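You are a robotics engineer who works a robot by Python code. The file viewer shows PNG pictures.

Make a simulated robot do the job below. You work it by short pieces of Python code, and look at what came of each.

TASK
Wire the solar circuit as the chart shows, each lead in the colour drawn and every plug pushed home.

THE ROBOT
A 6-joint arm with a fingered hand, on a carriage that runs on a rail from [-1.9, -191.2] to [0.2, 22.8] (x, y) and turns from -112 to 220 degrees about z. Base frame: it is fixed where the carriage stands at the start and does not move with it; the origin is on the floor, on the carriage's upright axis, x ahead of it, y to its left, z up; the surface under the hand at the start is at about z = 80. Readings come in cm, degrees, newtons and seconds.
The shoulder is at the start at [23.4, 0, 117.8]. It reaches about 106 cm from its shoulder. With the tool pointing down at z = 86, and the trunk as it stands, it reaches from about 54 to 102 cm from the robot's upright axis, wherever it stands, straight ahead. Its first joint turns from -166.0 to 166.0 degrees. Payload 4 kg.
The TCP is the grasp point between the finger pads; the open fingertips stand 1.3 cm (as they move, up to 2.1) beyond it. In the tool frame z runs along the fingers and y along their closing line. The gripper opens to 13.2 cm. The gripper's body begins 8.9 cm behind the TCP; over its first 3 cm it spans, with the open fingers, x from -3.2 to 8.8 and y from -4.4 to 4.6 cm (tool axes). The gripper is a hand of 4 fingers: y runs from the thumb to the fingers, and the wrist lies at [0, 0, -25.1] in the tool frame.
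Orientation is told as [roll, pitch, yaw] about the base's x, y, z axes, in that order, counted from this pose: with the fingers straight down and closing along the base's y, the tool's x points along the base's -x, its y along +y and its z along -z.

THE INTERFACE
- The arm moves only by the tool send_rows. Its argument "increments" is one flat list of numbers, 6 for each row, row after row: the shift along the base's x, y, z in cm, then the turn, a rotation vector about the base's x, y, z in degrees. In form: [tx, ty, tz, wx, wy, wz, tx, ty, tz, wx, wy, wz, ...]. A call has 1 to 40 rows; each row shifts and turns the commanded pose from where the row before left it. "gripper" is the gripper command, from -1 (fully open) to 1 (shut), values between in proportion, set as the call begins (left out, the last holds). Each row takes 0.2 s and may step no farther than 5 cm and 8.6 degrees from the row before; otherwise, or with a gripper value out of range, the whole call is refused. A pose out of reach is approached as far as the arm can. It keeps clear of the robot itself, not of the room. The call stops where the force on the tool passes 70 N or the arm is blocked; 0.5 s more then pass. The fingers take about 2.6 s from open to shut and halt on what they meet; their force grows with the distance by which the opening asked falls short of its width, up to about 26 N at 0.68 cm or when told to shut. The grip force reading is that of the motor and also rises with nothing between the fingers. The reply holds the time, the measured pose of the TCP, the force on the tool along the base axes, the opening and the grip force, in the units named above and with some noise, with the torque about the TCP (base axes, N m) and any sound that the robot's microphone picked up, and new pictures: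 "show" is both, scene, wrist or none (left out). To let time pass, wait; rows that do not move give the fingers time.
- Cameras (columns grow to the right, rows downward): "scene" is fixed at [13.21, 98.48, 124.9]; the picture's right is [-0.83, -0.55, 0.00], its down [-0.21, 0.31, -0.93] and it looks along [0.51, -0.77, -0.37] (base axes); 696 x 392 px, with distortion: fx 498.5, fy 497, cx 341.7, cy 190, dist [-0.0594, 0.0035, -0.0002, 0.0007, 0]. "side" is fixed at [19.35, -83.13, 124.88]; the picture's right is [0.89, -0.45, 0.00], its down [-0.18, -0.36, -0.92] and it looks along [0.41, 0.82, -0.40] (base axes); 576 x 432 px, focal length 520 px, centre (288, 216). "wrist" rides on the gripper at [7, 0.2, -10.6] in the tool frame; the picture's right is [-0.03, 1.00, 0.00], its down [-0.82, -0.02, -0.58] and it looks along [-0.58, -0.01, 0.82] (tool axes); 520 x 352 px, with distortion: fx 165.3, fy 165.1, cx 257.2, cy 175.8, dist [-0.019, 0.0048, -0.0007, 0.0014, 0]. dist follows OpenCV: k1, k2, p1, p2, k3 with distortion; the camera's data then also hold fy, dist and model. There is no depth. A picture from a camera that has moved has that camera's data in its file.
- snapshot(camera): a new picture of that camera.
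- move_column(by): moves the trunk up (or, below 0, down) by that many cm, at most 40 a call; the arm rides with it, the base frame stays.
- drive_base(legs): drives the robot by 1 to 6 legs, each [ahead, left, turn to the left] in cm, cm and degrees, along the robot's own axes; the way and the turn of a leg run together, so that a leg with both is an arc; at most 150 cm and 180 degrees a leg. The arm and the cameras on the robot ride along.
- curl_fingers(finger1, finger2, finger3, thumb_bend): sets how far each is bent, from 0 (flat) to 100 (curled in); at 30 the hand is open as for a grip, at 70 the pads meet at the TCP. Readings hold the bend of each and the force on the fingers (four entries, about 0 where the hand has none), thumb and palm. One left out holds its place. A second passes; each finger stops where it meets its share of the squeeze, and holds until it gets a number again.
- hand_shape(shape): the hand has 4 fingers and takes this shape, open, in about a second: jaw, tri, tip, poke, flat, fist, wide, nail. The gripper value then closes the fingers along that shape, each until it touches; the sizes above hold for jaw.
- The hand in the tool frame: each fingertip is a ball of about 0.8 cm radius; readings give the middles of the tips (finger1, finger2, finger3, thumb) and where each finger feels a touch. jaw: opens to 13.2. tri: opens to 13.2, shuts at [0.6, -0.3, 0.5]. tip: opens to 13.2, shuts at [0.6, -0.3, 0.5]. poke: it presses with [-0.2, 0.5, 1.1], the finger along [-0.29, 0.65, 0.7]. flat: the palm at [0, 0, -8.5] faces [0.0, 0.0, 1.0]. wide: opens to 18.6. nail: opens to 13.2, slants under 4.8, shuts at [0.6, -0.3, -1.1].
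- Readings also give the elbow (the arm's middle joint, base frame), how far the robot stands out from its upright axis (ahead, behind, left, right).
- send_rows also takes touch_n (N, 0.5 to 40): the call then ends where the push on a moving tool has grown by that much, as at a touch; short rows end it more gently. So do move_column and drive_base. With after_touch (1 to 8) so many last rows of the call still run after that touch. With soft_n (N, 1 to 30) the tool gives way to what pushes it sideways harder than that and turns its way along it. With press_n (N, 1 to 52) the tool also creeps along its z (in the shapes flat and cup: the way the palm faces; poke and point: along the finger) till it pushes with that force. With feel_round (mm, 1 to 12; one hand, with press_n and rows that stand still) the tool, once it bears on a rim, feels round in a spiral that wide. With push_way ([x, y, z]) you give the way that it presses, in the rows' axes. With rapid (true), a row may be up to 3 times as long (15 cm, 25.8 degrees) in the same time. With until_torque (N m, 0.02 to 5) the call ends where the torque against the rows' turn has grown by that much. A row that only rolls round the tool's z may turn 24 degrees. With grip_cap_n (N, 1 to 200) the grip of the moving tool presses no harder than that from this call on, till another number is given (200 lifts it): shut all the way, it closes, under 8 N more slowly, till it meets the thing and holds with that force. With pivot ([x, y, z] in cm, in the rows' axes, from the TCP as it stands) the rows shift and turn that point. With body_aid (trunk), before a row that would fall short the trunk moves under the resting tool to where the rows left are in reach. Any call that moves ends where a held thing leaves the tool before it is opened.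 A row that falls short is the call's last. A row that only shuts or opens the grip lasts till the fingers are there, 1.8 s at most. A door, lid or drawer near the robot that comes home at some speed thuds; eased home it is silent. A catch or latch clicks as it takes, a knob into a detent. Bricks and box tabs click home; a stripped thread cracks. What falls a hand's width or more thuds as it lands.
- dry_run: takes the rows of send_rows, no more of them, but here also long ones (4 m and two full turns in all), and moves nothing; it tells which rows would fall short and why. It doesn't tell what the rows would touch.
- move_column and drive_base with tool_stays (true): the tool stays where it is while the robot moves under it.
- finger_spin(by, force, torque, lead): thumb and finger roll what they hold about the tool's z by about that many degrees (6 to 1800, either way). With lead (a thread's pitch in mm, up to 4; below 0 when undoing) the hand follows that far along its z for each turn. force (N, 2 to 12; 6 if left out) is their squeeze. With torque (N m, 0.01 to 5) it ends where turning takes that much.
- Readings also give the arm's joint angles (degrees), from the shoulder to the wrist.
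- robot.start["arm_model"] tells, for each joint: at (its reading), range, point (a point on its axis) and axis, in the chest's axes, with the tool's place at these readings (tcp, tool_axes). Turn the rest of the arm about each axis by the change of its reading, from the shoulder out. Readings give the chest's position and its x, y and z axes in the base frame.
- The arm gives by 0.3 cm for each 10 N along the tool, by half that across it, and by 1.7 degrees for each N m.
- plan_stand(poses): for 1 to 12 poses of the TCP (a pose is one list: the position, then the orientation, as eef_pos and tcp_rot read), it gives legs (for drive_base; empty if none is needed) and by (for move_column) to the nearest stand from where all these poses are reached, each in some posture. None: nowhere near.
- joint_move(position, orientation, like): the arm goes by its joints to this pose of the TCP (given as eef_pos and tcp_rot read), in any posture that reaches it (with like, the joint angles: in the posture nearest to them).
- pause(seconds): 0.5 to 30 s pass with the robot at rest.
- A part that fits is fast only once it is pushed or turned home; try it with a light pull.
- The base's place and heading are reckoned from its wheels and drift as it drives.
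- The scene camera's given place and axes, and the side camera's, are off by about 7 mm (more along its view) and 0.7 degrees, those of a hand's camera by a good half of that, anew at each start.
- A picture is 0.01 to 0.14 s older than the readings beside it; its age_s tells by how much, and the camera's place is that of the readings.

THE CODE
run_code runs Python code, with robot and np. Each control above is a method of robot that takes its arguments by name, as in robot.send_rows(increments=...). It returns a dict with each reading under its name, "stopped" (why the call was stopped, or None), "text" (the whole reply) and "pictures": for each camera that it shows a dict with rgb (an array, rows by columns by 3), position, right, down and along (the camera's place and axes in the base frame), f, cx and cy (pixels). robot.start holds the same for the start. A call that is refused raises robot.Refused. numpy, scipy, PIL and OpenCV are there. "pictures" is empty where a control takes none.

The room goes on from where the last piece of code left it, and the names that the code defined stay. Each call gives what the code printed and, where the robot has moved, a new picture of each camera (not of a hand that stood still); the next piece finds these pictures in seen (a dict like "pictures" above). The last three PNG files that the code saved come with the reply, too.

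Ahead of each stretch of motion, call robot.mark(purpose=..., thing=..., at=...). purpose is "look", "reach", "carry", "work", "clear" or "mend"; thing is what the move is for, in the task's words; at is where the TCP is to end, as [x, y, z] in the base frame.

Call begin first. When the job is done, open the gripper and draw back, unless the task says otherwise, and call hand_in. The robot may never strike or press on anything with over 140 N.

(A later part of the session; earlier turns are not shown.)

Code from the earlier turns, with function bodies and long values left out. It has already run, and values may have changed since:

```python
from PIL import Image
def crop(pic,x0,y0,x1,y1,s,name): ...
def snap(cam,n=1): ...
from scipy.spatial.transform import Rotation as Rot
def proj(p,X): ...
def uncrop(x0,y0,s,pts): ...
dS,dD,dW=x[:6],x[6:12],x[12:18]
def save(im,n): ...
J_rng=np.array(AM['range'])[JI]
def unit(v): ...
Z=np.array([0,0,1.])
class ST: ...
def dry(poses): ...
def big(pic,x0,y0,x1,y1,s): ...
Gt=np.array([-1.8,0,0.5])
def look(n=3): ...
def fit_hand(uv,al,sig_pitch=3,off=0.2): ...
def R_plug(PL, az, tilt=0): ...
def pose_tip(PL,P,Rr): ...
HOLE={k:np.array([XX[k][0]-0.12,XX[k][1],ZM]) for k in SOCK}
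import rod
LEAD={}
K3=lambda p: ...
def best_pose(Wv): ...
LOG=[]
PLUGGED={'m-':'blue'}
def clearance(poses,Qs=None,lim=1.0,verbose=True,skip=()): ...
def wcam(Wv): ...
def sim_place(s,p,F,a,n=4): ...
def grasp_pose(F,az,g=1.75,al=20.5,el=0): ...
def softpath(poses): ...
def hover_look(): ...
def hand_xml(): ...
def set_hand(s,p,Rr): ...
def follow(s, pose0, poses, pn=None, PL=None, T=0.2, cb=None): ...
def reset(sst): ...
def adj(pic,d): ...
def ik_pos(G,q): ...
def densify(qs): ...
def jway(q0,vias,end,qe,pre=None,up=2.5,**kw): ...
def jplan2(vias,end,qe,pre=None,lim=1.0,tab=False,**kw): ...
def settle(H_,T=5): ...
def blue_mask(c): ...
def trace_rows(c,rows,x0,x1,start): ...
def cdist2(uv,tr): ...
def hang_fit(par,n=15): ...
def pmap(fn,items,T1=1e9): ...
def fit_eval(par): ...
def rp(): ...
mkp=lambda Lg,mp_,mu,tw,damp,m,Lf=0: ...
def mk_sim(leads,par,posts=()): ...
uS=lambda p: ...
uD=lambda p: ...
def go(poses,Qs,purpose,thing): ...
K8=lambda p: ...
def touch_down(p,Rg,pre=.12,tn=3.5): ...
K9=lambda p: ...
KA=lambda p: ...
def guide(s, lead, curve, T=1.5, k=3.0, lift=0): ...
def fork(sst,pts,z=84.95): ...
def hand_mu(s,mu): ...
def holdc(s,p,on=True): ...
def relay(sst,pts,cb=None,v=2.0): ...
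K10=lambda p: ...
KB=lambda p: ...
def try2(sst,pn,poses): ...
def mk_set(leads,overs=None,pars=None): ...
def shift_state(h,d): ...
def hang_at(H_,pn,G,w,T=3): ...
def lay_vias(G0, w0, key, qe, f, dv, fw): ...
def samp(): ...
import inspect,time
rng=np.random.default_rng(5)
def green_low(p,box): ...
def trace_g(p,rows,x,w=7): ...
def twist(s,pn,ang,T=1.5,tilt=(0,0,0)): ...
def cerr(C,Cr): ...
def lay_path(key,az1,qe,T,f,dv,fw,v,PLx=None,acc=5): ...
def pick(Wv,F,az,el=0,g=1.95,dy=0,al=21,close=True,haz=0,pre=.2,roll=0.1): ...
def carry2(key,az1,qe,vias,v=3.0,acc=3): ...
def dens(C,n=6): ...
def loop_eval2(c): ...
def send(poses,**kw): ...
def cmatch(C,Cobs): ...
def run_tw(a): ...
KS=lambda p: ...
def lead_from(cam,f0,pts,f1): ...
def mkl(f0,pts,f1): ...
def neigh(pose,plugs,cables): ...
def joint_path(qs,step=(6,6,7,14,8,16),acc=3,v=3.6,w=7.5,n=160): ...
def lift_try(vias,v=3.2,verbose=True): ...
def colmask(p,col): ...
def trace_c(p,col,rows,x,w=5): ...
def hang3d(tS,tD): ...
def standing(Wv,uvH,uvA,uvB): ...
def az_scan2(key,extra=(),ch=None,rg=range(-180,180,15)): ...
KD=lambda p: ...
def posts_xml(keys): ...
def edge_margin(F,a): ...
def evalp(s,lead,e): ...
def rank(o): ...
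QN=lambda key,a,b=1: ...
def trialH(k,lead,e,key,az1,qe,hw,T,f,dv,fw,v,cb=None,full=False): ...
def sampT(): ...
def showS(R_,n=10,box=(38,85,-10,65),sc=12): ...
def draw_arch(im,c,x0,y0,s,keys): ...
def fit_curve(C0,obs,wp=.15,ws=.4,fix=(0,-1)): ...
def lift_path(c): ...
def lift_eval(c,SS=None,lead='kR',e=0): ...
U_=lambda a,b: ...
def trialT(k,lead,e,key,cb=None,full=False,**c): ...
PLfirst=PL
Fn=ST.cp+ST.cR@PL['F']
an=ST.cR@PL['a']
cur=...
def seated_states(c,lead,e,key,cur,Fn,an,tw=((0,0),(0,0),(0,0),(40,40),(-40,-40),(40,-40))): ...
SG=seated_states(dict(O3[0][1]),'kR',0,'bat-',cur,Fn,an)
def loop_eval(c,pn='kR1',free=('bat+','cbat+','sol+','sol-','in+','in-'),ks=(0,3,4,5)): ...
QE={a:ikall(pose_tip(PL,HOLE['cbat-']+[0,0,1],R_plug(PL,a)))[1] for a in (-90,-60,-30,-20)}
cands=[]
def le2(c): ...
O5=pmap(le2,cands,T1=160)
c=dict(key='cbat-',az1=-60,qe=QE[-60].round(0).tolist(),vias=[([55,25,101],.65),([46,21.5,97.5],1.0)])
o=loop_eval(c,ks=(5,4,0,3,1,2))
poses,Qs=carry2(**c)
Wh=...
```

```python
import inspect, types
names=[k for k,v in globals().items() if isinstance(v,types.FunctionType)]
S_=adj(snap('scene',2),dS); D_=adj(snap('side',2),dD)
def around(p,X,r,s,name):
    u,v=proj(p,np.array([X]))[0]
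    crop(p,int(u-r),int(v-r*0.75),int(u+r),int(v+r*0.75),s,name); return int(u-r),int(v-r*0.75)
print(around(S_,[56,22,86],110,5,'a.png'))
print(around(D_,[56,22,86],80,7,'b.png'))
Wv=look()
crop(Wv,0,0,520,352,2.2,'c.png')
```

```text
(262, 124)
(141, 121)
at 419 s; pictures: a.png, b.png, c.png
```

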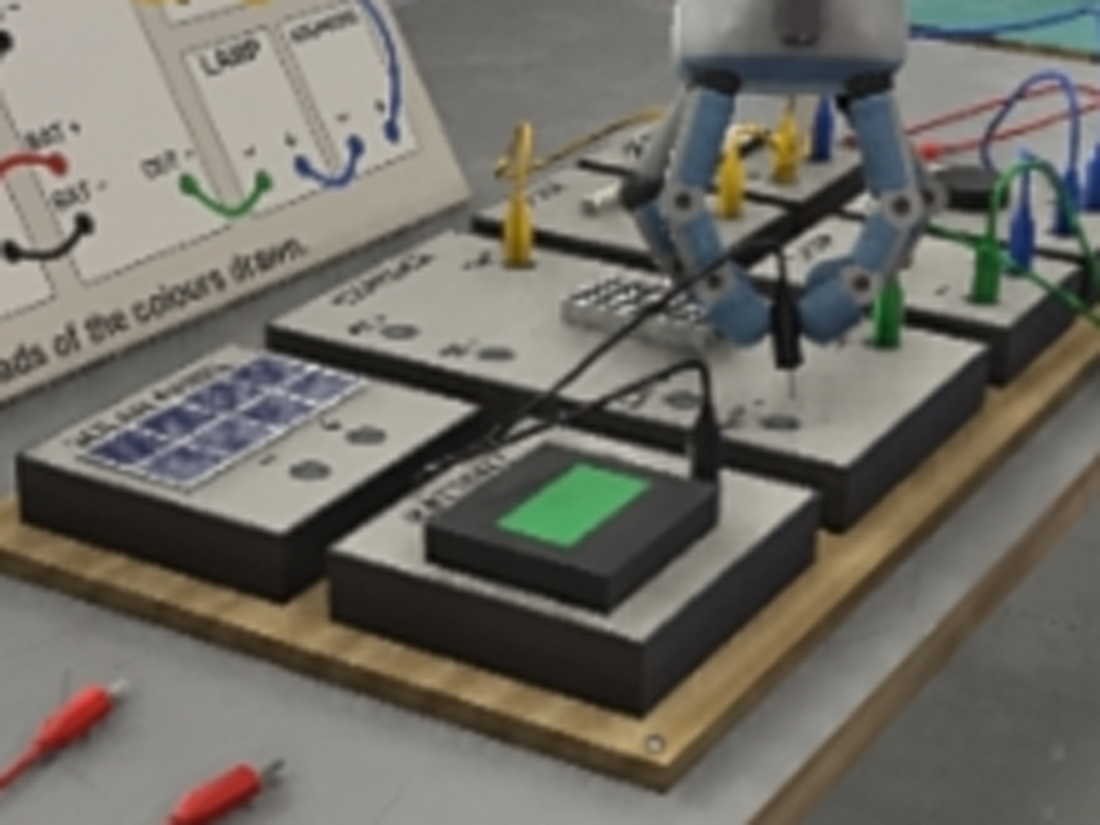

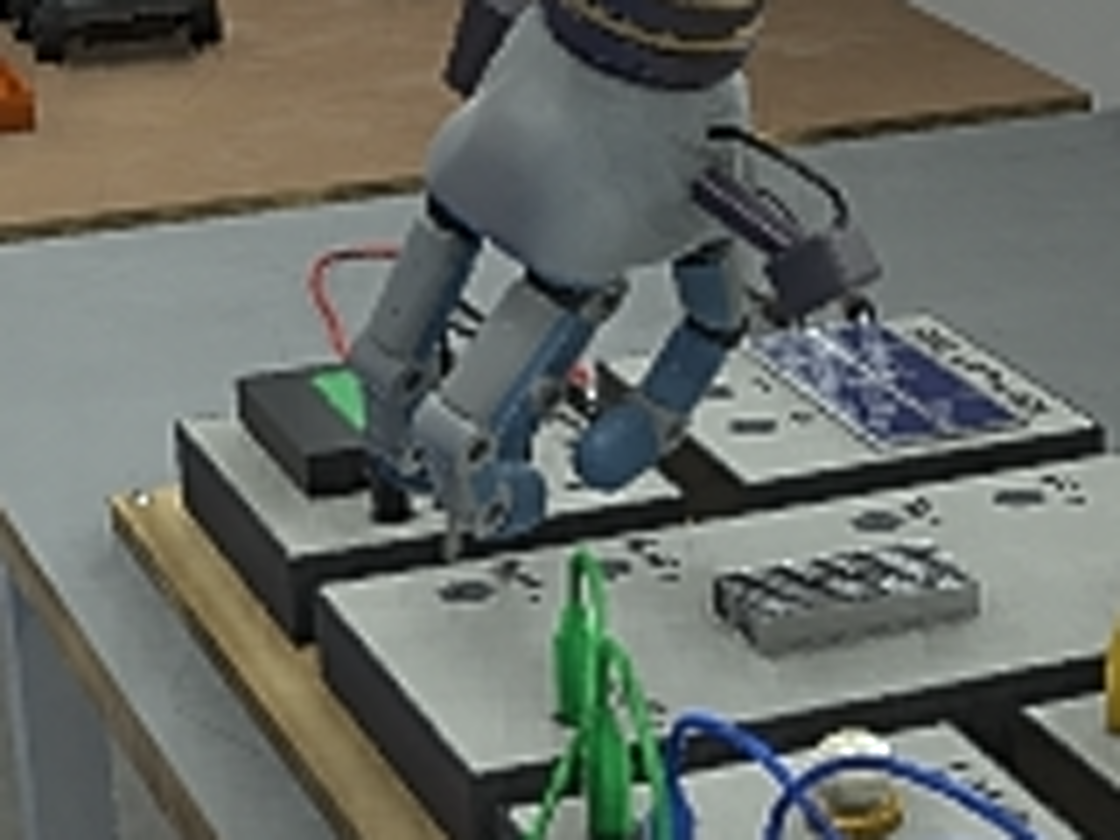

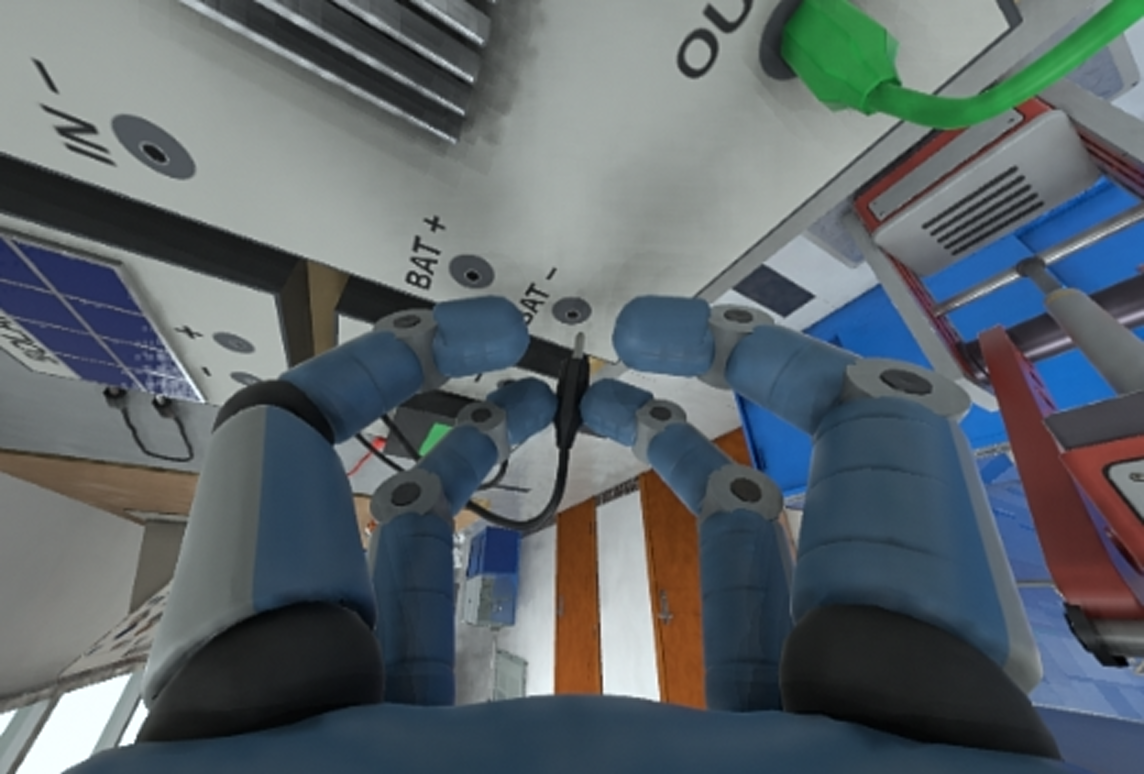

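```python
PL=fit_hand(K3([(485,450),(467,580),(np.nan,np.nan),(400,1030)]),26); print(PL)
pb,Rb=best_pose(Wv); Fh=pb+Rb@PL['F']; ah=Rb@PL['a']; top=Fh-3.4*ah
spts=uncrop(262,124,5,[(783,280),(778,252),(762,243),(720,268),(680,295),(620,335),(560,378),(500,430),(430,470),(520,435),(600,398),(660,372),(695,363),(706,380)])
wpts=uncrop(0,0,2.2,[(563,470),(550,512),(525,527),(490,520),(470,507),(400,467),(378,455),(358,437),(385,418),(400,440),(420,460),(490,485),(505,465)])
C0=np.array([[50,21.3,87.6],[50.4,21.7,89.6],[53,24,88.2],[56,26.5,86],[58.3,28.5,84.3],[59.6,29,83.2],[59.3,27,83.8],[57.5,24,85.5],[55,21,87.7],[52.8,17.8,90.3],[51,15.5,92],top+[0,0,1.2],top])
Cn=fit_curve(C0,[(S_,np.array(spts)),(wcam(Wv),np.array(wpts))]); print(Cn.round(1), np.linalg.norm(np.diff(dens(Cn),axis=0),axis=1).sum(), rod.resample(LEAD['kR'][0],10)[1])
```

```text
F [-1.1   0.06  2.18] pitch 27.2 yaw 8.3 g 1.89 tip [-0.38  0.29  3.59] res [ 1.   -0.31 -1.16  0.63  0.43 -0.41 -0.23  0.39]
{'F': array([-1.1 ,  0.06,  2.18]), 'a': array([0.45, 0.14, 0.88]), 'u': array([ 0.89,  0.  , -0.46]), 'tip': array([-0.38,  0.29,  3.59])}
[[50.  21.3 87.6]
 [49.5 24.1 90.9]
 [52.4 27.5 88.7]
 [56.5 28.5 86.6]
 [58.6 28.1 84.7]
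 [59.5 26.7 84.1]
 [59.2 24.7 84.5]
 [57.2 22.5 85.6]
 [55.4 21.2 88.3]
 [52.1 19.1 91.2]
 [50.1 17.2 92.5]
 [49.9 16.2 92.9]
 [50.  14.8 90.2]] 39.04922907913305 38.447055038407434
at 419 s; pictures: none, as the robot has not moved
```

```python
Cn0=np.array([[50,21.3,87.6],[50.3,22.2,89.9],[53,24.8,88.5],[56.2,27.3,86.2],[58.5,29,84.2],[59.7,28.8,83.2],[59.5,26.5,84],[57.4,23.3,85.6],[55.3,21.1,88.2],[52.3,18.6,91.1],[50.5,16.6,92.5],[49.9,15.5,92.2],top])
q_now=np.array(ST.q,float)
def now_states(Cn,tws=((0,0),)*6):
    out=[]
    for k,sst in enumerate(SG):
        s=reset(sst)
        # carry the held plug to its present place, hand parked away
        set_hand(s,[0,0,200],np.eye(3))
        F0,a0=s.plug('kR1')
        sim_place(s,'kR1',F0+[0,0,6],a0); sim_place(s,'kR1',np.array([56,12,96.]),-Z,n=8); sim_place(s,'kR1',Fh,ah,n=6)
        guide(s,'kR',Cn,T=1.5); s.wait(1.0)
        C=s.curve('kR'); print(k,C[[2,4,6,8,10,12,13,14]].round(0).tolist()); out.append((s,s.state()))
    return out
SN=now_states(Cn0)
def ov(cam,box,s,curves,name):
    im=Image.fromarray(big(cam,*box,s)); d=ImageDraw.Draw(im)
    for C,col in zip(curves,['red','lime','blue','cyan','magenta','yellow']*3):
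        P=(proj(cam,dens(C))-np.array(box[:2])+.5)*s; d.line([tuple(x) for x in P],fill=col,width=1)
    im.save(name)
from PIL import Image, ImageDraw
ov(S_,(312,144,452,249),8,[reset(x).curve('kR') for x in SN],'a.png')
```

```text
0 [[48.0, -33.0, 80.0], [47.0, -39.0, 80.0], [45.0, -44.0, 80.0], [41.0, -48.0, 80.0], [41.0, -43.0, 80.0], [42.0, -37.0, 80.0], [43.0, -35.0, 80.0], [44.0, -32.0, 80.0]]
1 [[48.0, -33.0, 80.0], [47.0, -39.0, 80.0], [45.0, -44.0, 80.0], [41.0, -48.0, 80.0], [41.0, -43.0, 80.0], [42.0, -37.0, 80.0], [43.0, -35.0, 80.0], [44.0, -32.0, 80.0]]
2 [[51.0, 21.0, 90.0], [56.0, 20.0, 92.0], [61.0, 19.0, 91.0], [64.0, 21.0, 87.0], [59.0, 22.0, 89.0], [55.0, 19.0, 92.0], [53.0, 18.0, 93.0], [51.0, 16.0, 92.0]]
3 [[48.0, -33.0, 80.0], [47.0, -39.0, 80.0], [45.0, -44.0, 80.0], [41.0, -48.0, 80.0], [41.0, -43.0, 80.0], [42.0, -37.0, 80.0], [43.0, -35.0, 80.0], [44.0, -32.0, 80.0]]
4 [[48.0, -33.0, 80.0], [47.0, -39.0, 80.0], [45.0, -44.0, 80.0], [41.0, -48.0, 80.0], [41.0, -43.0, 80.0], [42.0, -37.0, 80.0], [43.0, -35.0, 80.0], [44.0, -32.0, 80.0]]
5 [[48.0, -33.0, 80.0], [47.0, -39.0, 80.0], [45.0, -44.0, 80.0], [41.0, -48.0, 80.0], [41.0, -43.0, 80.0], [42.0, -37.0, 80.0], [43.0, -35.0, 80.0], [44.0, -32.0, 80.0]]
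at 419 s; pictures: a.png
```

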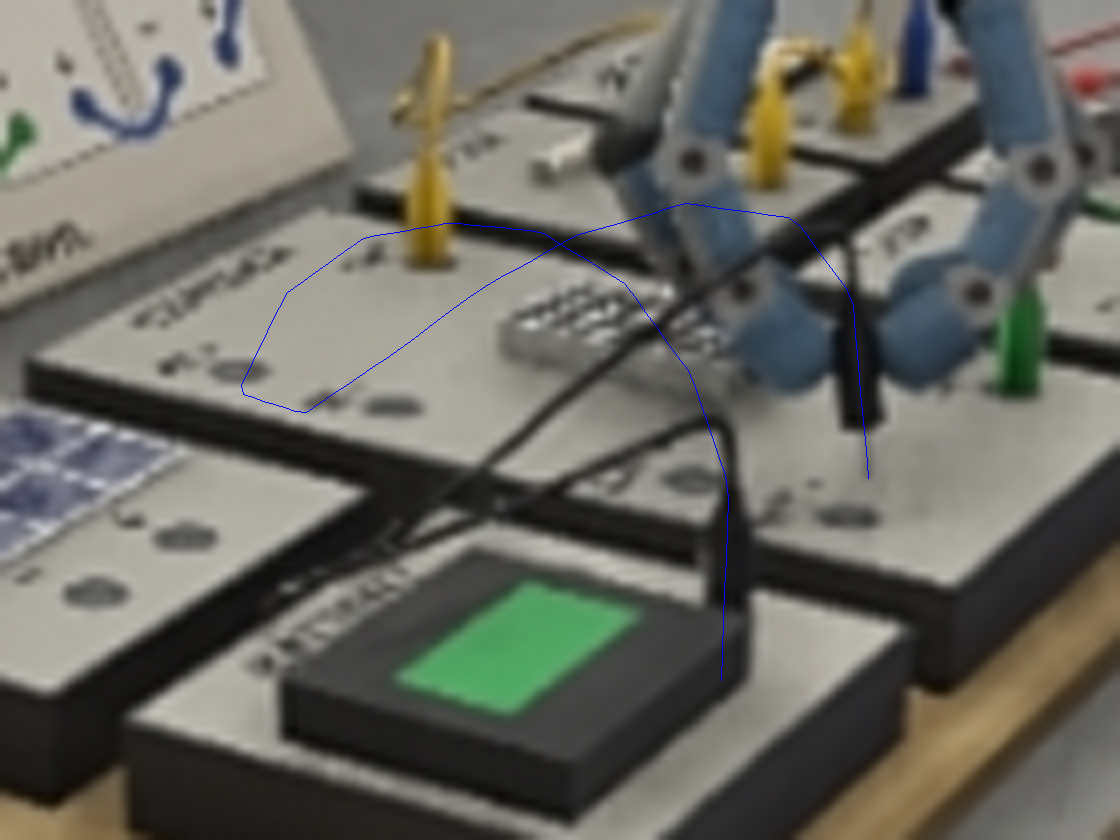

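```python
import mujoco as MJ
POSES_K2=list(poses)
PLAST={}
class MJP:
    def __getattr__(s,k): return getattr(MJ,k)
    def mj_step(s,m,d,n=1):
        P=PLAST.get(id(m))
        if P is None or P['m'] is not m: return MJ.mj_step(m,d,n)
        ix=P['ix']
        while n>0:
            k=min(n,2); MJ.mj_step(m,d,k); n-=k
            e=d.qpos[ix]-P['p']; nb=np.hypot(e[:,0],e[:,1]); f=np.maximum(0,1-P['ey']/np.maximum(nb,1e-9))
            P['p'][:,:2]+=e[:,:2]*f[:,None]; P['p'][:,2]+=np.sign(e[:,2])*np.maximum(0,np.abs(e[:,2])-P['ey']*P['yt'])
            m.qpos_spring[ix]=P['p']*P['r']
mujoco=MJP(); rod.mujoco=mujoco
def psim(leads,Lg1,Lg2,Ly,mu=.5,mp_=80,tw=.8,m=1.0,yt=1.0,damp=.03,n=18,posts=None,dt=.004):
    Lg=(Lg1**3+Lg2**3)**(1/3); par=mkp(Lg,mp_,mu,tw,damp,m); par['rest']=0
    s=rod.Sim({l:LEAD[l] for l in leads},par,n=n,dt=dt,extra=hand_xml()+posts_xml(list(PLUGGED) if posts is None else posts)); hand_mu(s,.6)
    mm=s.m; ix=mm.jnt_qposadr[mm.jnt_type==3].reshape(-1,3); l=rod.resample(LEAD[leads[0]][0],n)[1]/n/100
    ey=(Ly/100)**2/((Lg2/100)**3)*l
    PLAST[id(mm)]=dict(m=mm,ix=ix,p=s.d.qpos[ix].copy(),ey=ey,r=Lg2**3/Lg**3,yt=yt); s.wait(.3); return s
_st,_set=rod.Sim.state,rod.Sim.set
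def _state(s):
    P=PLAST.get(id(s.m)); return _st(s)+([P['p'].copy()] if P is not None and P['m'] is s.m else [])
def _set2(s,st):
    if len(st)>5: P=PLAST[id(s.m)]; P['p'][:]=st[5]; s.m.qpos_spring[P['ix']]=P['p']*P['r']
    _set(s,st[:5])
rod.Sim.state=_state; rod.Sim.set=_set2
def put_curve(s,lead,C,a0,a1,u0=None):
    # set the lead straight onto a 3D curve (plug 0 top ... plug 1 top); a0,a1 = directions in which the plugs point
    Q=rod.resample(np.array(C,float),s.n)[0]; D=np.r_[[-np.array(a0,float)],np.diff(Q,axis=0),[a1]]; D/=np.linalg.norm(D,axis=1)[:,None]
    x=D[0]; y=unit(np.cross([.3,.5,.1],x)); R=np.c_[x,y,np.cross(x,y)]
    b=s.m.body(lead+'0'); a=s.m.jnt_qposadr[b.jntadr[0]]; s.d.qpos[a:a+3]=Q[0]/100; s.d.qpos[a+3:a+7]=rod.wq(R)
    for i in range(s.n+1):
        v=np.cross(D[i],D[i+1]); ang=np.arctan2(np.linalg.norm(v),D[i]@D[i+1]); Rn=Rot.from_rotvec(unit(v)*ang if ang>1e-6 else v).as_matrix()@R
        bb=s.m.body(f'{lead}c{i}' if i<s.n else lead+'1'); adr=s.m.jnt_qposadr[bb.jntadr[0]]
        s.m.body_quat[bb.id]=[1,0,0,0]; s.d.qpos[adr:adr+3]=Rot.from_matrix(R.T@Rn).as_euler('ZYX'); R=Rn
    s.d.qvel[:]=0; P=PLAST[id(s.m)]; P['p'][:]=s.d.qpos[P['ix']]; s.m.qpos_spring[P['ix']]=P['p']*P['r']; MJ.mj_forward(s.m,s.d)
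curK=np.array(cur,float).copy(); print(rod.resample(curK,18)[1])
def replay(par,show=False):
    s=psim(['kR'],**par,posts=[k for k in PLUGGED if k!='bat-'])
    C=curK.copy(); C[5,2]=82.6; C[4]=[58.9,29.3,83.9]; C[5,1]=29.6
    put_curve(s,'kR',C,-Z,unit(np.array(an))); s.hold('kR0'); s.hold('kR1'); sim_place(s,'kR1',Fn,unit(np.array(an)),n=2); s.wait(.6); C1=s.curve('kR')
    p0=grasp_pose(Fn,np.degrees(np.arctan2(an[1],an[0])),g=1.9,al=25)
    follow(s,p0,POSES_K2,'kR1'); s.wait(.5); C2=s.curve('kR')
    e1=np.linalg.norm(dens(C1)[:,None]-dens(curK)[None],axis=2).min(0).mean(); e2=np.linalg.norm(dens(C2)[:,None]-dens(Cn0)[None],axis=2).min(0).mean()
    return e1,e2,C1,C2,(s if show else None)
t=time.time(); o=replay(dict(Lg1=5,Lg2=11,Ly=8)); print(o[:2],time.time()-t); print(o[3].round(1))
```

```text
34.13479416282632
(np.float64(0.4988606266465205), np.float64(5.2912340416654775)) 1.126138687133789
[[50.  21.3 82.6]
 [50.  21.3 87.6]
 [50.3 21.8 89.7]
 [50.  23.9 89.5]
 [49.4 25.6 88.2]
 [48.7 27.2 87. ]
 [47.9 29.  86.2]
 [46.9 30.8 85.7]
 [46.8 32.9 85.2]
 [48.4 34.2 84.8]
 [49.3 32.5 85.8]
 [49.1 30.6 86.6]
 [48.8 28.5 87. ]
 [48.5 26.5 87.6]
 [48.2 24.4 87.8]
 [48.  22.3 88.5]
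 [47.9 20.3 89.2]
 [47.9 18.4 90. ]
 [48.5 16.4 90.5]
 [49.8 14.7 90.1]
 [50.  14.6 85.1]]
at 419 s; pictures: none, as the robot has not moved
```

```python
rng=np.random.default_rng(5)
def rpar(): return dict(Lg1=round(rng.uniform(3,7),1),Lg2=round(rng.uniform(6,13),1),Ly=round(rng.uniform(3,12),1),mu=round(rng.uniform(.3,1.2),2),tw=round(rng.uniform(.3,1.2),2),m=round(rng.uniform(1,2.5),1),yt=round(rng.uniform(.5,3),1))
def rp2(par):
    o=replay(par); return o[:4]
OR=pmap(rp2,[rpar() for _ in range(300)],T1=110); OR.sort(key=lambda a:a[1][0]+a[1][1]); print(len(OR))
for c,o in OR[:12]: print(c,'%.2f %.2f'%o[:2],o[3][9].round(1))
print(np.round(np.percentile([o[1] for c,o in OR],[10,25,50,75]),1))
ov(S_,(312,144,452,249),8,[o[3] for c,o in OR[:6]],'a.png')
```

```text
232
{'Lg1': 5.9, 'Lg2': 9.0, 'Ly': 7.5, 'mu': 0.91, 'tw': 0.32, 'm': 1.7, 'yt': 1.6} 0.78 0.66 [59.4 28.4 83.6]
{'Lg1': 5.8, 'Lg2': 7.3, 'Ly': 7.2, 'mu': 1.12, 'tw': 0.83, 'm': 2.4, 'yt': 2.4} 0.76 0.68 [59.3 27.1 83.5]
{'Lg1': 4.6, 'Lg2': 12.3, 'Ly': 11.6, 'mu': 0.52, 'tw': 0.6, 'm': 1.3, 'yt': 1.0} 0.47 1.00 [60.3 27.7 83.1]
{'Lg1': 5.7, 'Lg2': 10.3, 'Ly': 8.7, 'mu': 1.14, 'tw': 0.37, 'm': 1.8, 'yt': 0.6} 0.57 0.91 [60.1 28.5 84.3]
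{'Lg1': 5.2, 'Lg2': 9.4, 'Ly': 8.4, 'mu': 0.96, 'tw': 0.77, 'm': 1.8, 'yt': 1.7} 0.51 0.98 [61.2 26.7 84.3]
{'Lg1': 5.9, 'Lg2': 8.8, 'Ly': 7.4, 'mu': 0.82, 'tw': 0.62, 'm': 1.5, 'yt': 2.8} 0.78 0.71 [59.4 28.5 83.5]
{'Lg1': 6.0, 'Lg2': 6.9, 'Ly': 6.7, 'mu': 1.1, 'tw': 0.91, 'm': 1.8, 'yt': 1.7} 0.87 0.64 [59.3 27.6 83.6]
{'Lg1': 3.9, 'Lg2': 11.1, 'Ly': 10.6, 'mu': 0.5, 'tw': 0.45, 'm': 1.8, 'yt': 0.9} 0.45 1.06 [60.3 27.1 84.2]
{'Lg1': 5.3, 'Lg2': 7.5, 'Ly': 6.6, 'mu': 1.11, 'tw': 0.84, 'm': 1.7, 'yt': 2.3} 0.79 0.74 [60.5 27.  82.8]
{'Lg1': 4.7, 'Lg2': 11.8, 'Ly': 9.9, 'mu': 0.33, 'tw': 1.12, 'm': 1.6, 'yt': 2.3} 0.48 1.12 [61.3 26.8 84.3]
{'Lg1': 5.9, 'Lg2': 7.6, 'Ly': 6.3, 'mu': 1.0, 'tw': 0.69, 'm': 1.8, 'yt': 1.6} 0.86 0.77 [59.  28.3 84. ]
{'Lg1': 4.2, 'Lg2': 9.8, 'Ly': 8.4, 'mu': 0.6, 'tw': 0.84, 'm': 2.1, 'yt': 1.4} 0.46 1.19 [60.2 27.2 84.1]
[1.3 1.5 2.4 4.5]
at 419 s; pictures: a.png
```

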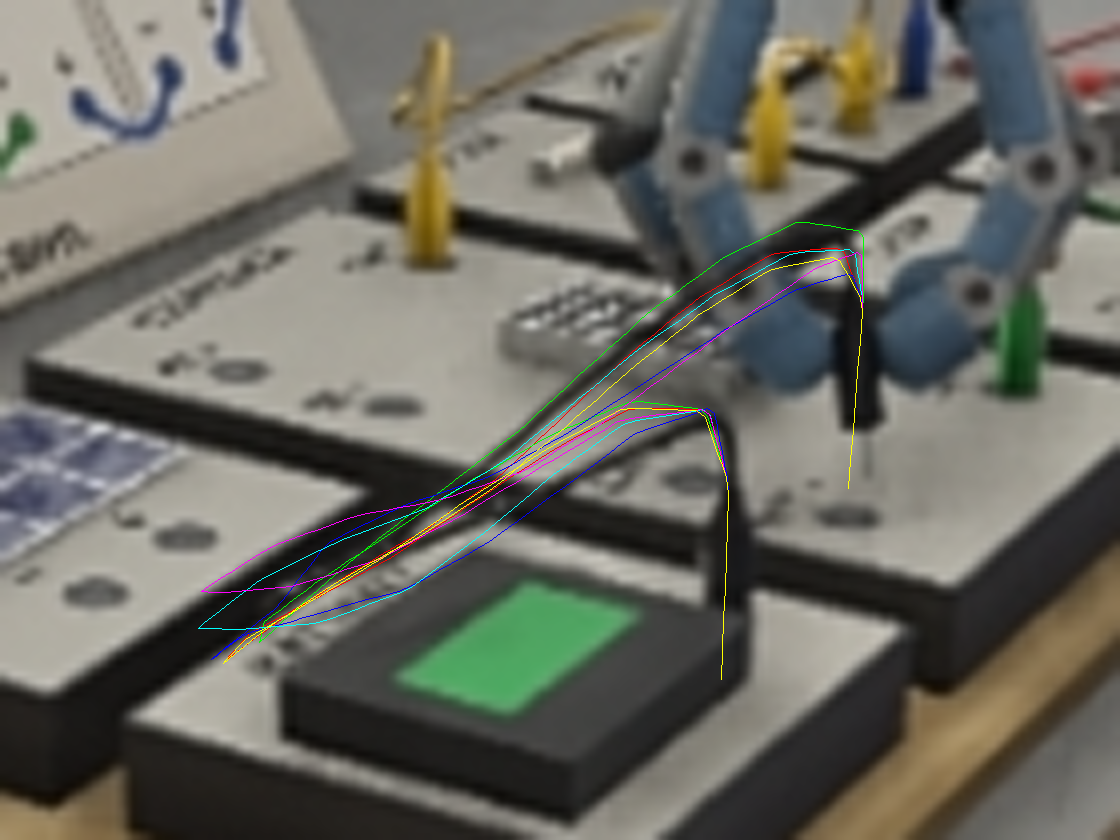

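```python
PP=[OR[i][0] for i in (0,1,2,3,4,7)]
SG=[]
for par in PP:
    s=replay(par,True)[4]; follow(s,POSES_K2[-1],[(ST.cp,ST.cR)],'kR1'); SG.append((s,s.state()))
q_now=np.array(ST.q,float); PLy=PL
PL=dict(PLfirst)
end=pose_tip(PL,HOLE['cbat-']+[0,0,1.0],R_plug(PL,-60)); QE[-60]=q_now.copy(); print({k:np.round(v) for k,v in QE.items()})
for k in range(6):
    C1,C2=try2(SG[k],'kR1',[end]); Cd=dens(C2); i=np.linalg.norm(Cd[:,:2]-HOLE['bat+'][:2],axis=1).argmin(); print(Cd[i].round(1))
az_scan2('cbat-')
```

```text
{-90: array([   2.,   49.,  143.,  -65.,  -26., -120.]), -60: array([  -0.,   48.,  133., -114.,  -22.,  -96.]), -30: array([  -6.,   50.,  126., -147.,  -27.,  -86.]), -20: array([  -8.,   50.,  124., -155.,  -28.,  -86.])}
[54.5 21.1 87.5]
[54.6 20.8 87.9]
[53.  22.4 87.7]
[53.7 21.8 87.4]
[53.9 22.1 86.6]
[53.8 21.8 88.4]
cbat- () -180:2.0x -165:2.0x -150:2.0x -135:1.8x -120:2.0x -105:2.0 -90:2.0 -75:1.9 -60:2.0 -45:1.9 -30:2.0 -15:2.0 0:1.8 15:1.9 30:0.5 45:-1.0 60:-0.1 75:0.8 90:1.6 105:0.8 120:-0.2 135:-0.9 150:0.6x 165:1.9x
at 419 s; pictures: none, as the robot has not moved
```

```python
def sampD():
    n=rng.choice([1,2,2]); vs=[]
    while len(vs)<n:
        G=np.array([rng.uniform(34,52),rng.uniform(5,46),rng.uniform(93,112)]) if not vs else np.array([rng.uniform(35,50),rng.uniform(8,36),rng.uniform(92,102)])
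        if np.linalg.norm(G+[0,0,1.5]-[50,21.3,87.6])<31: vs.append((G.round(1).tolist(),0.5))
    return dict(key='cbat-',az1=-60,qe=QE[-60].tolist(),vias=vs,v=3.4)
def le3(c,ks=(0,2)):
    ps,Qs=carry2(**c)
    if Qs[:,2].max()>145.5 or np.abs(Qs[:,3]).max()>162: return None
    return loop_eval(c,ks=ks)
OD=pmap(le3,[sampD() for _ in range(1500)],T1=130); print(len(OD))
OD.sort(key=lambda a:-(a[1][0]-0.03*a[1][2]))
for c,o in OD[:20]: print(c['vias'],'%.1f'%o[0],[round(x[0],1) for x in o[1]],o[2],round(o[3]),[x[1][10].round(0).tolist() for x in o[1]])
```

```text
136
[([39.4, 39.4, 107.8], 0.5), ([36.5, 28.3, 92.2], 0.5)] 7.8 [np.float64(4.2), np.float64(4.2)] 24 141 [[40.0, 25.0, 82.0], [40.0, 26.0, 82.0]]
[([38.3, 42.8, 101.9], 0.5), ([38.6, 22.9, 96.3], 0.5)] 7.7 [np.float64(4.2), np.float64(4.1)] 23 145 [[41.0, 27.0, 84.0], [41.0, 28.0, 84.0]]
[([46.4, 41.9, 104.3], 0.5), ([38.9, 32.1, 92.8], 0.5)] 7.7 [np.float64(4.2), np.float64(4.1)] 23 136 [[41.0, 28.0, 84.0], [44.0, 28.0, 82.0]]
[([41.0, 44.7, 101.6], 0.5), ([42.8, 26.2, 93.2], 0.5)] 7.6 [np.float64(4.1), np.float64(4.0)] 23 138 [[41.0, 28.0, 84.0], [46.0, 30.0, 83.0]]
[([51.9, 45.5, 97.7], 0.5), ([36.4, 30.6, 94.4], 0.5)] 7.6 [np.float64(4.1), np.float64(4.1)] 25 140 [[41.0, 28.0, 84.0], [45.0, 30.0, 83.0]]
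[([45.3, 45.7, 94.7], 0.5), ([40.8, 21.9, 97.8], 0.5)] 7.2 [np.float64(4.0), np.float64(3.7)] 23 145 [[42.0, 28.0, 85.0], [56.0, 29.0, 88.0]]
[([47.8, 31.1, 103.3], 0.5), ([39.6, 33.6, 94.4], 0.5)] 5.2 [np.float64(1.7), np.float64(3.9)] 19 138 [[60.0, 26.0, 83.0], [53.0, 31.0, 86.0]]
[([40.7, 20.8, 95.3], 0.5), ([49.7, 29.3, 93.0], 0.5)] 4.9 [np.float64(1.9), np.float64(3.0)] 14 143 [[60.0, 27.0, 83.0], [56.0, 30.0, 85.0]]
[([43.3, 38.3, 98.4], 0.5), ([47.2, 30.9, 97.5], 0.5)] 5.0 [np.float64(1.6), np.float64(3.9)] 18 136 [[60.0, 26.0, 83.0], [54.0, 31.0, 86.0]]
[([48.4, 30.2, 104.3], 0.5), ([36.0, 32.6, 93.9], 0.5)] 5.0 [np.float64(1.5), np.float64(4.0)] 21 139 [[60.0, 26.0, 83.0], [51.0, 32.0, 86.0]]
[([49.0, 36.4, 98.6], 0.5), ([37.7, 29.9, 94.7], 0.5)] 4.9 [np.float64(1.5), np.float64(3.9)] 20 140 [[60.0, 26.0, 83.0], [53.0, 31.0, 87.0]]
[([35.8, 37.3, 101.8], 0.5), ([35.6, 26.4, 93.9], 0.5)] 4.7 [np.float64(1.2), np.float64(4.0)] 21 143 [[60.0, 27.0, 84.0], [51.0, 32.0, 86.0]]
[([49.9, 37.4, 101.1], 0.5), ([38.0, 28.6, 95.9], 0.5)] 4.7 [np.float64(1.2), np.float64(4.0)] 21 141 [[60.0, 26.0, 83.0], [47.0, 31.0, 85.0]]
[([36.0, 33.5, 98.0], 0.5), ([36.7, 34.4, 95.4], 0.5)] 4.6 [np.float64(1.8), np.float64(2.7)] 18 141 [[60.0, 26.0, 83.0], [56.0, 31.0, 85.0]]
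[([37.4, 35.5, 103.1], 0.5), ([39.7, 25.8, 95.4], 0.5)] 4.6 [np.float64(1.4), np.float64(3.4)] 19 143 [[60.0, 26.0, 83.0], [55.0, 31.0, 86.0]]
[([51.2, 35.8, 103.2], 0.5), ([39.4, 29.6, 100.3], 0.5)] 4.6 [np.float64(1.0), np.float64(4.0)] 20 143 [[60.0, 26.0, 84.0], [49.0, 32.0, 86.0]]
[([49.5, 5.1, 93.1], 0.5), ([42.0, 22.7, 96.8], 0.5)] 4.4 [np.float64(2.2), np.float64(1.8)] 15 144 [[60.0, 26.0, 83.0], [60.0, 20.0, 83.0]]
[([39.3, 23.1, 94.5], 0.5)] 4.2 [np.float64(1.6), np.float64(2.3)] 11 142 [[60.0, 27.0, 84.0], [58.0, 28.0, 85.0]]
[([39.4, 34.7, 103.1], 0.5)] 4.4 [np.float64(1.5), np.float64(2.9)] 18 142 [[60.0, 26.0, 83.0], [56.0, 31.0, 85.0]]
[([36.7, 34.6, 105.0], 0.5)] 4.4 [np.float64(1.2), np.float64(3.3)] 19 145 [[60.0, 27.0, 84.0], [55.0, 31.0, 86.0]]
at 419 s; pictures: none, as the robot has not moved
```

```python
def sampD2():
    while True:
        G1=np.array([rng.uniform(37,47),rng.uniform(37,46),rng.uniform(96,108)]); G2=np.array([rng.uniform(35,42),rng.uniform(22,32),rng.uniform(92,96)])
        if 28<np.linalg.norm(G1+[0,0,1.5]-[50,21.3,87.6])<31: return dict(key='cbat-',az1=-60,qe=QE[-60].tolist(),vias=[(G1.round(1).tolist(),.5),(G2.round(1).tolist(),.5)],v=3.6)
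OD2=pmap(lambda c:le3(c,ks=range(6)),[sampD2() for _ in range(300)],T1=140); print(len(OD2))
OD2.sort(key=lambda a:-(a[1][0]-0.03*a[1][2]-0.1*np.mean([x[1][10][0] for x in a[1][1]])))
for c,o in OD2[:12]: print(c['vias'],'%.1f'%o[0],[float(round(x[0],1)) for x in o[1]],o[2],round(o[3]),[x[1][10].round(0).tolist() for x in o[1]])
```

```text
62
[([38.7, 38.7, 107.8], 0.5), ([36.3, 27.0, 92.7], 0.5)] 7.7 [4.2, 4.2, 4.2, 4.1, 4.2, 4.1] 23 142 [[39.0, 25.0, 82.0], [37.0, 24.0, 85.0], [40.0, 26.0, 82.0], [41.0, 26.0, 83.0], [48.0, 32.0, 88.0], [40.0, 24.0, 82.0]]
[([37.5, 40.2, 105.5], 0.5), ([35.5, 25.9, 92.4], 0.5)] 7.7 [4.2, 4.2, 4.2, 4.1, 4.2, 4.0] 23 142 [[41.0, 26.0, 82.0], [38.0, 24.0, 85.0], [40.0, 26.0, 82.0], [41.0, 26.0, 83.0], [47.0, 32.0, 88.0], [41.0, 24.0, 82.0]]
[([39.0, 40.3, 107.5], 0.5), ([37.9, 31.4, 93.3], 0.5)] 7.7 [4.2, 4.2, 4.2, 4.1, 4.2, 4.0] 23 141 [[41.0, 26.0, 82.0], [38.0, 24.0, 85.0], [40.0, 26.0, 82.0], [41.0, 26.0, 83.0], [49.0, 32.0, 89.0], [40.0, 25.0, 82.0]]
[([39.3, 38.1, 105.9], 0.5), ([35.5, 24.5, 94.1], 0.5)] 7.6 [4.2, 4.2, 4.1, 4.0, 4.1, 4.1] 21 145 [[41.0, 27.0, 83.0], [37.0, 24.0, 85.0], [41.0, 27.0, 82.0], [42.0, 27.0, 84.0], [49.0, 32.0, 90.0], [41.0, 25.0, 82.0]]
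[([37.6, 39.6, 105.1], 0.5), ([37.3, 24.5, 93.5], 0.5)] 7.6 [4.2, 4.2, 4.1, 4.1, 4.1, 4.0] 22 143 [[41.0, 27.0, 83.0], [38.0, 24.0, 85.0], [41.0, 27.0, 82.0], [42.0, 27.0, 83.0], [49.0, 32.0, 90.0], [41.0, 25.0, 82.0]]
[([41.8, 40.0, 107.4], 0.5), ([35.4, 31.7, 95.5], 0.5)] 7.6 [4.2, 4.2, 4.2, 4.0, 4.2, 4.0] 23 140 [[41.0, 26.0, 82.0], [37.0, 24.0, 85.0], [41.0, 27.0, 82.0], [41.0, 26.0, 84.0], [48.0, 32.0, 89.0], [40.0, 25.0, 82.0]]
[([41.4, 39.4, 106.2], 0.5), ([37.3, 26.4, 92.3], 0.5)] 7.6 [4.2, 4.2, 4.2, 4.0, 4.0, 4.0] 22 141 [[41.0, 27.0, 84.0], [38.0, 24.0, 85.0], [41.0, 27.0, 82.0], [41.0, 26.0, 84.0], [50.0, 32.0, 90.0], [40.0, 25.0, 82.0]]
[([38.8, 43.4, 103.9], 0.5), ([37.6, 27.9, 92.7], 0.5)] 7.6 [4.2, 4.2, 4.1, 4.1, 4.1, 4.0] 23 140 [[41.0, 26.0, 83.0], [38.0, 24.0, 85.0], [40.0, 26.0, 82.0], [41.0, 26.0, 83.0], [49.0, 32.0, 89.0], [41.0, 25.0, 82.0]]
[([40.7, 41.6, 107.5], 0.5), ([38.9, 25.7, 95.9], 0.5)] 7.6 [4.2, 4.2, 4.1, 4.0, 4.1, 4.0] 22 143 [[41.0, 27.0, 83.0], [38.0, 24.0, 85.0], [40.0, 27.0, 82.0], [42.0, 27.0, 84.0], [49.0, 32.0, 90.0], [41.0, 25.0, 82.0]]
[([42.2, 44.7, 104.4], 0.5), ([35.2, 26.1, 94.9], 0.5)] 7.6 [4.2, 4.2, 4.1, 4.0, 4.1, 4.0] 24 144 [[41.0, 27.0, 83.0], [38.0, 24.0, 85.0], [40.0, 26.0, 82.0], [41.0, 26.0, 84.0], [48.0, 31.0, 88.0], [41.0, 25.0, 82.0]]
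[([42.6, 40.9, 105.9], 0.5), ([37.0, 26.7, 94.2], 0.5)] 7.6 [4.2, 4.2, 4.1, 4.0, 4.0, 4.0] 22 142 [[41.0, 28.0, 84.0], [38.0, 24.0, 85.0], [41.0, 27.0, 82.0], [41.0, 27.0, 84.0], [50.0, 32.0, 89.0], [41.0, 26.0, 82.0]]
[([39.4, 43.2, 102.5], 0.5), ([36.3, 27.3, 94.1], 0.5)] 7.6 [4.2, 4.2, 4.1, 4.0, 4.0, 4.0] 23 142 [[41.0, 27.0, 83.0], [38.0, 24.0, 85.0], [41.0, 27.0, 82.0], [41.0, 26.0, 83.0], [49.0, 32.0, 89.0], [41.0, 25.0, 82.0]]
at 419 s; pictures: none, as the robot has not moved
```

```python
c=OD2[0][0]; print(c)
ps,Qs=carry2(**c); print(len(ps),np.minimum(Qs-J_rng[:,0],J_rng[:,1]-Qs).min(0).round(0)); clearance(ps,Qs,2.0); softpath(ps)
print([(p+R@Gt).round(0).tolist() for p,R in ps]); print(max(np.linalg.norm(p+R@(PL['F']-3.4*PL['a'])-[50,21.3,87.6]) for p,R in ps))
r=dry(ps); print(r['text'][:400]); print(LOG[-1]['stands out'])
```

```text
{'key': 'cbat-', 'az1': -60, 'qe': [-0.1, 48.5, 133.3, -113.9, -22.4, -96.1], 'vias': [([38.7, 38.7, 107.8], 0.5), ([36.3, 27.0, 92.7], 0.5)], 'v': 3.6}
23 [121.  68.   5.  44.  88.  76.]
close: []
soft [4, 4, 4, 6, 7, 9, 12, 14, 17, 20, 20, 17, 15, 13, 11, 9, 6, 4, 2, 3, 4, 4, 3]
[[50.0, 15.0, 90.0], [49.0, 16.0, 92.0], [48.0, 18.0, 94.0], [47.0, 21.0, 95.0], [46.0, 24.0, 97.0], [45.0, 26.0, 99.0], [44.0, 29.0, 101.0], [42.0, 31.0, 103.0], [41.0, 34.0, 104.0], [40.0, 36.0, 106.0], [38.0, 37.0, 105.0], [38.0, 35.0, 103.0], [38.0, 33.0, 100.0], [37.0, 31.0, 97.0], [37.0, 29.0, 95.0], [37.0, 26.0, 93.0], [39.0, 25.0, 92.0], [41.0, 23.0, 92.0], [44.0, 21.0, 92.0], [46.0, 18.0, 92.0], [48.0, 16.0, 91.0], [50.0, 15.0, 90.0], [50.0, 14.0, 89.0]]
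27.399335155689712
dry: every row is in reach
fingertips at the last pose, as now bent (base frame): [[50.4, 10.0, 88.5], [49.1, 13.8, 88.8], [51.1, 15.1, 88.7], [53.6, 12.0, 88.4]]
every row is in reach
fingertips at the last pose, as now bent (base frame): [[50.4, 10.0, 88.5], [49.1, 13.8, 88.8], [51.1, 15.1, 88.7], [53.6, 12.0, 88.4]]
[61.9, 30.0, 42.2, 218.1]
at 419 s; pictures: scene, wrist, side
```

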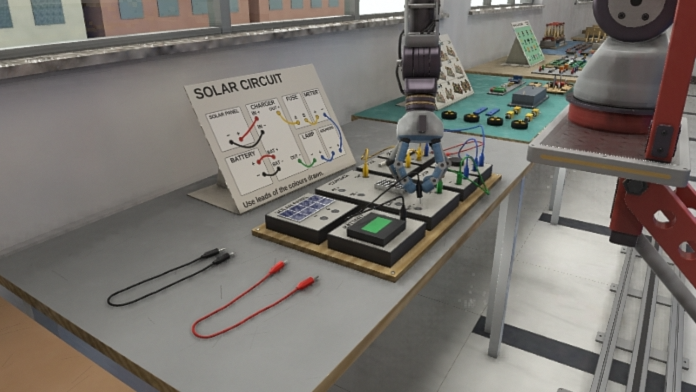

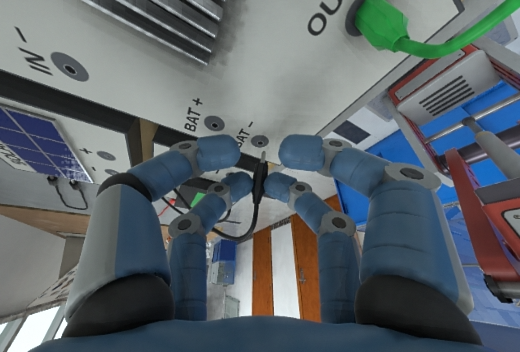

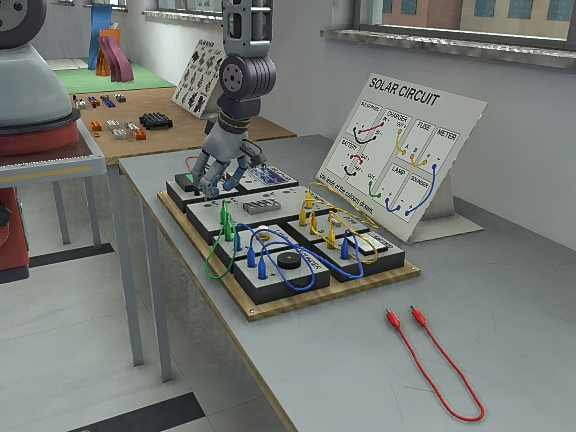

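```python
r=go(ps,Qs,'mend','black lead: draw its loop off the battery + socket')
Wh=hover_look()
around(ST.S,[50,24,86],110,5,'b.png'); crop(Wh,0,0,520,352,2.2,'c.png')
```

```text
dry: every row is in reach
fingertips at the last pose, as now bent (base frame): [[50.4, 10.0, 88.5], [49.1, 13.8, 88.8], [51.1, 15.1, 88.7], [53.6, 12.0, 88.4]]
t 423.8 stop None pos [50.7, 12.74, 88.35] rot [-0.8, -28.0, 120.3] F [0.6, -0.2, -0.1] w 2.27 g 4.7 ff [0.1, 4.6, 4.5, 0.1, 0.1, 0.1] q [2.3, 50.2, 0.0, 131.4, -118.0, -27.1, -94.5]
   err [-0.12 -0.13  0.12] [-0.13  0.48 -0.07]
at 424 s; pictures: scene, wrist, side, a.png, b.png, c.png
```

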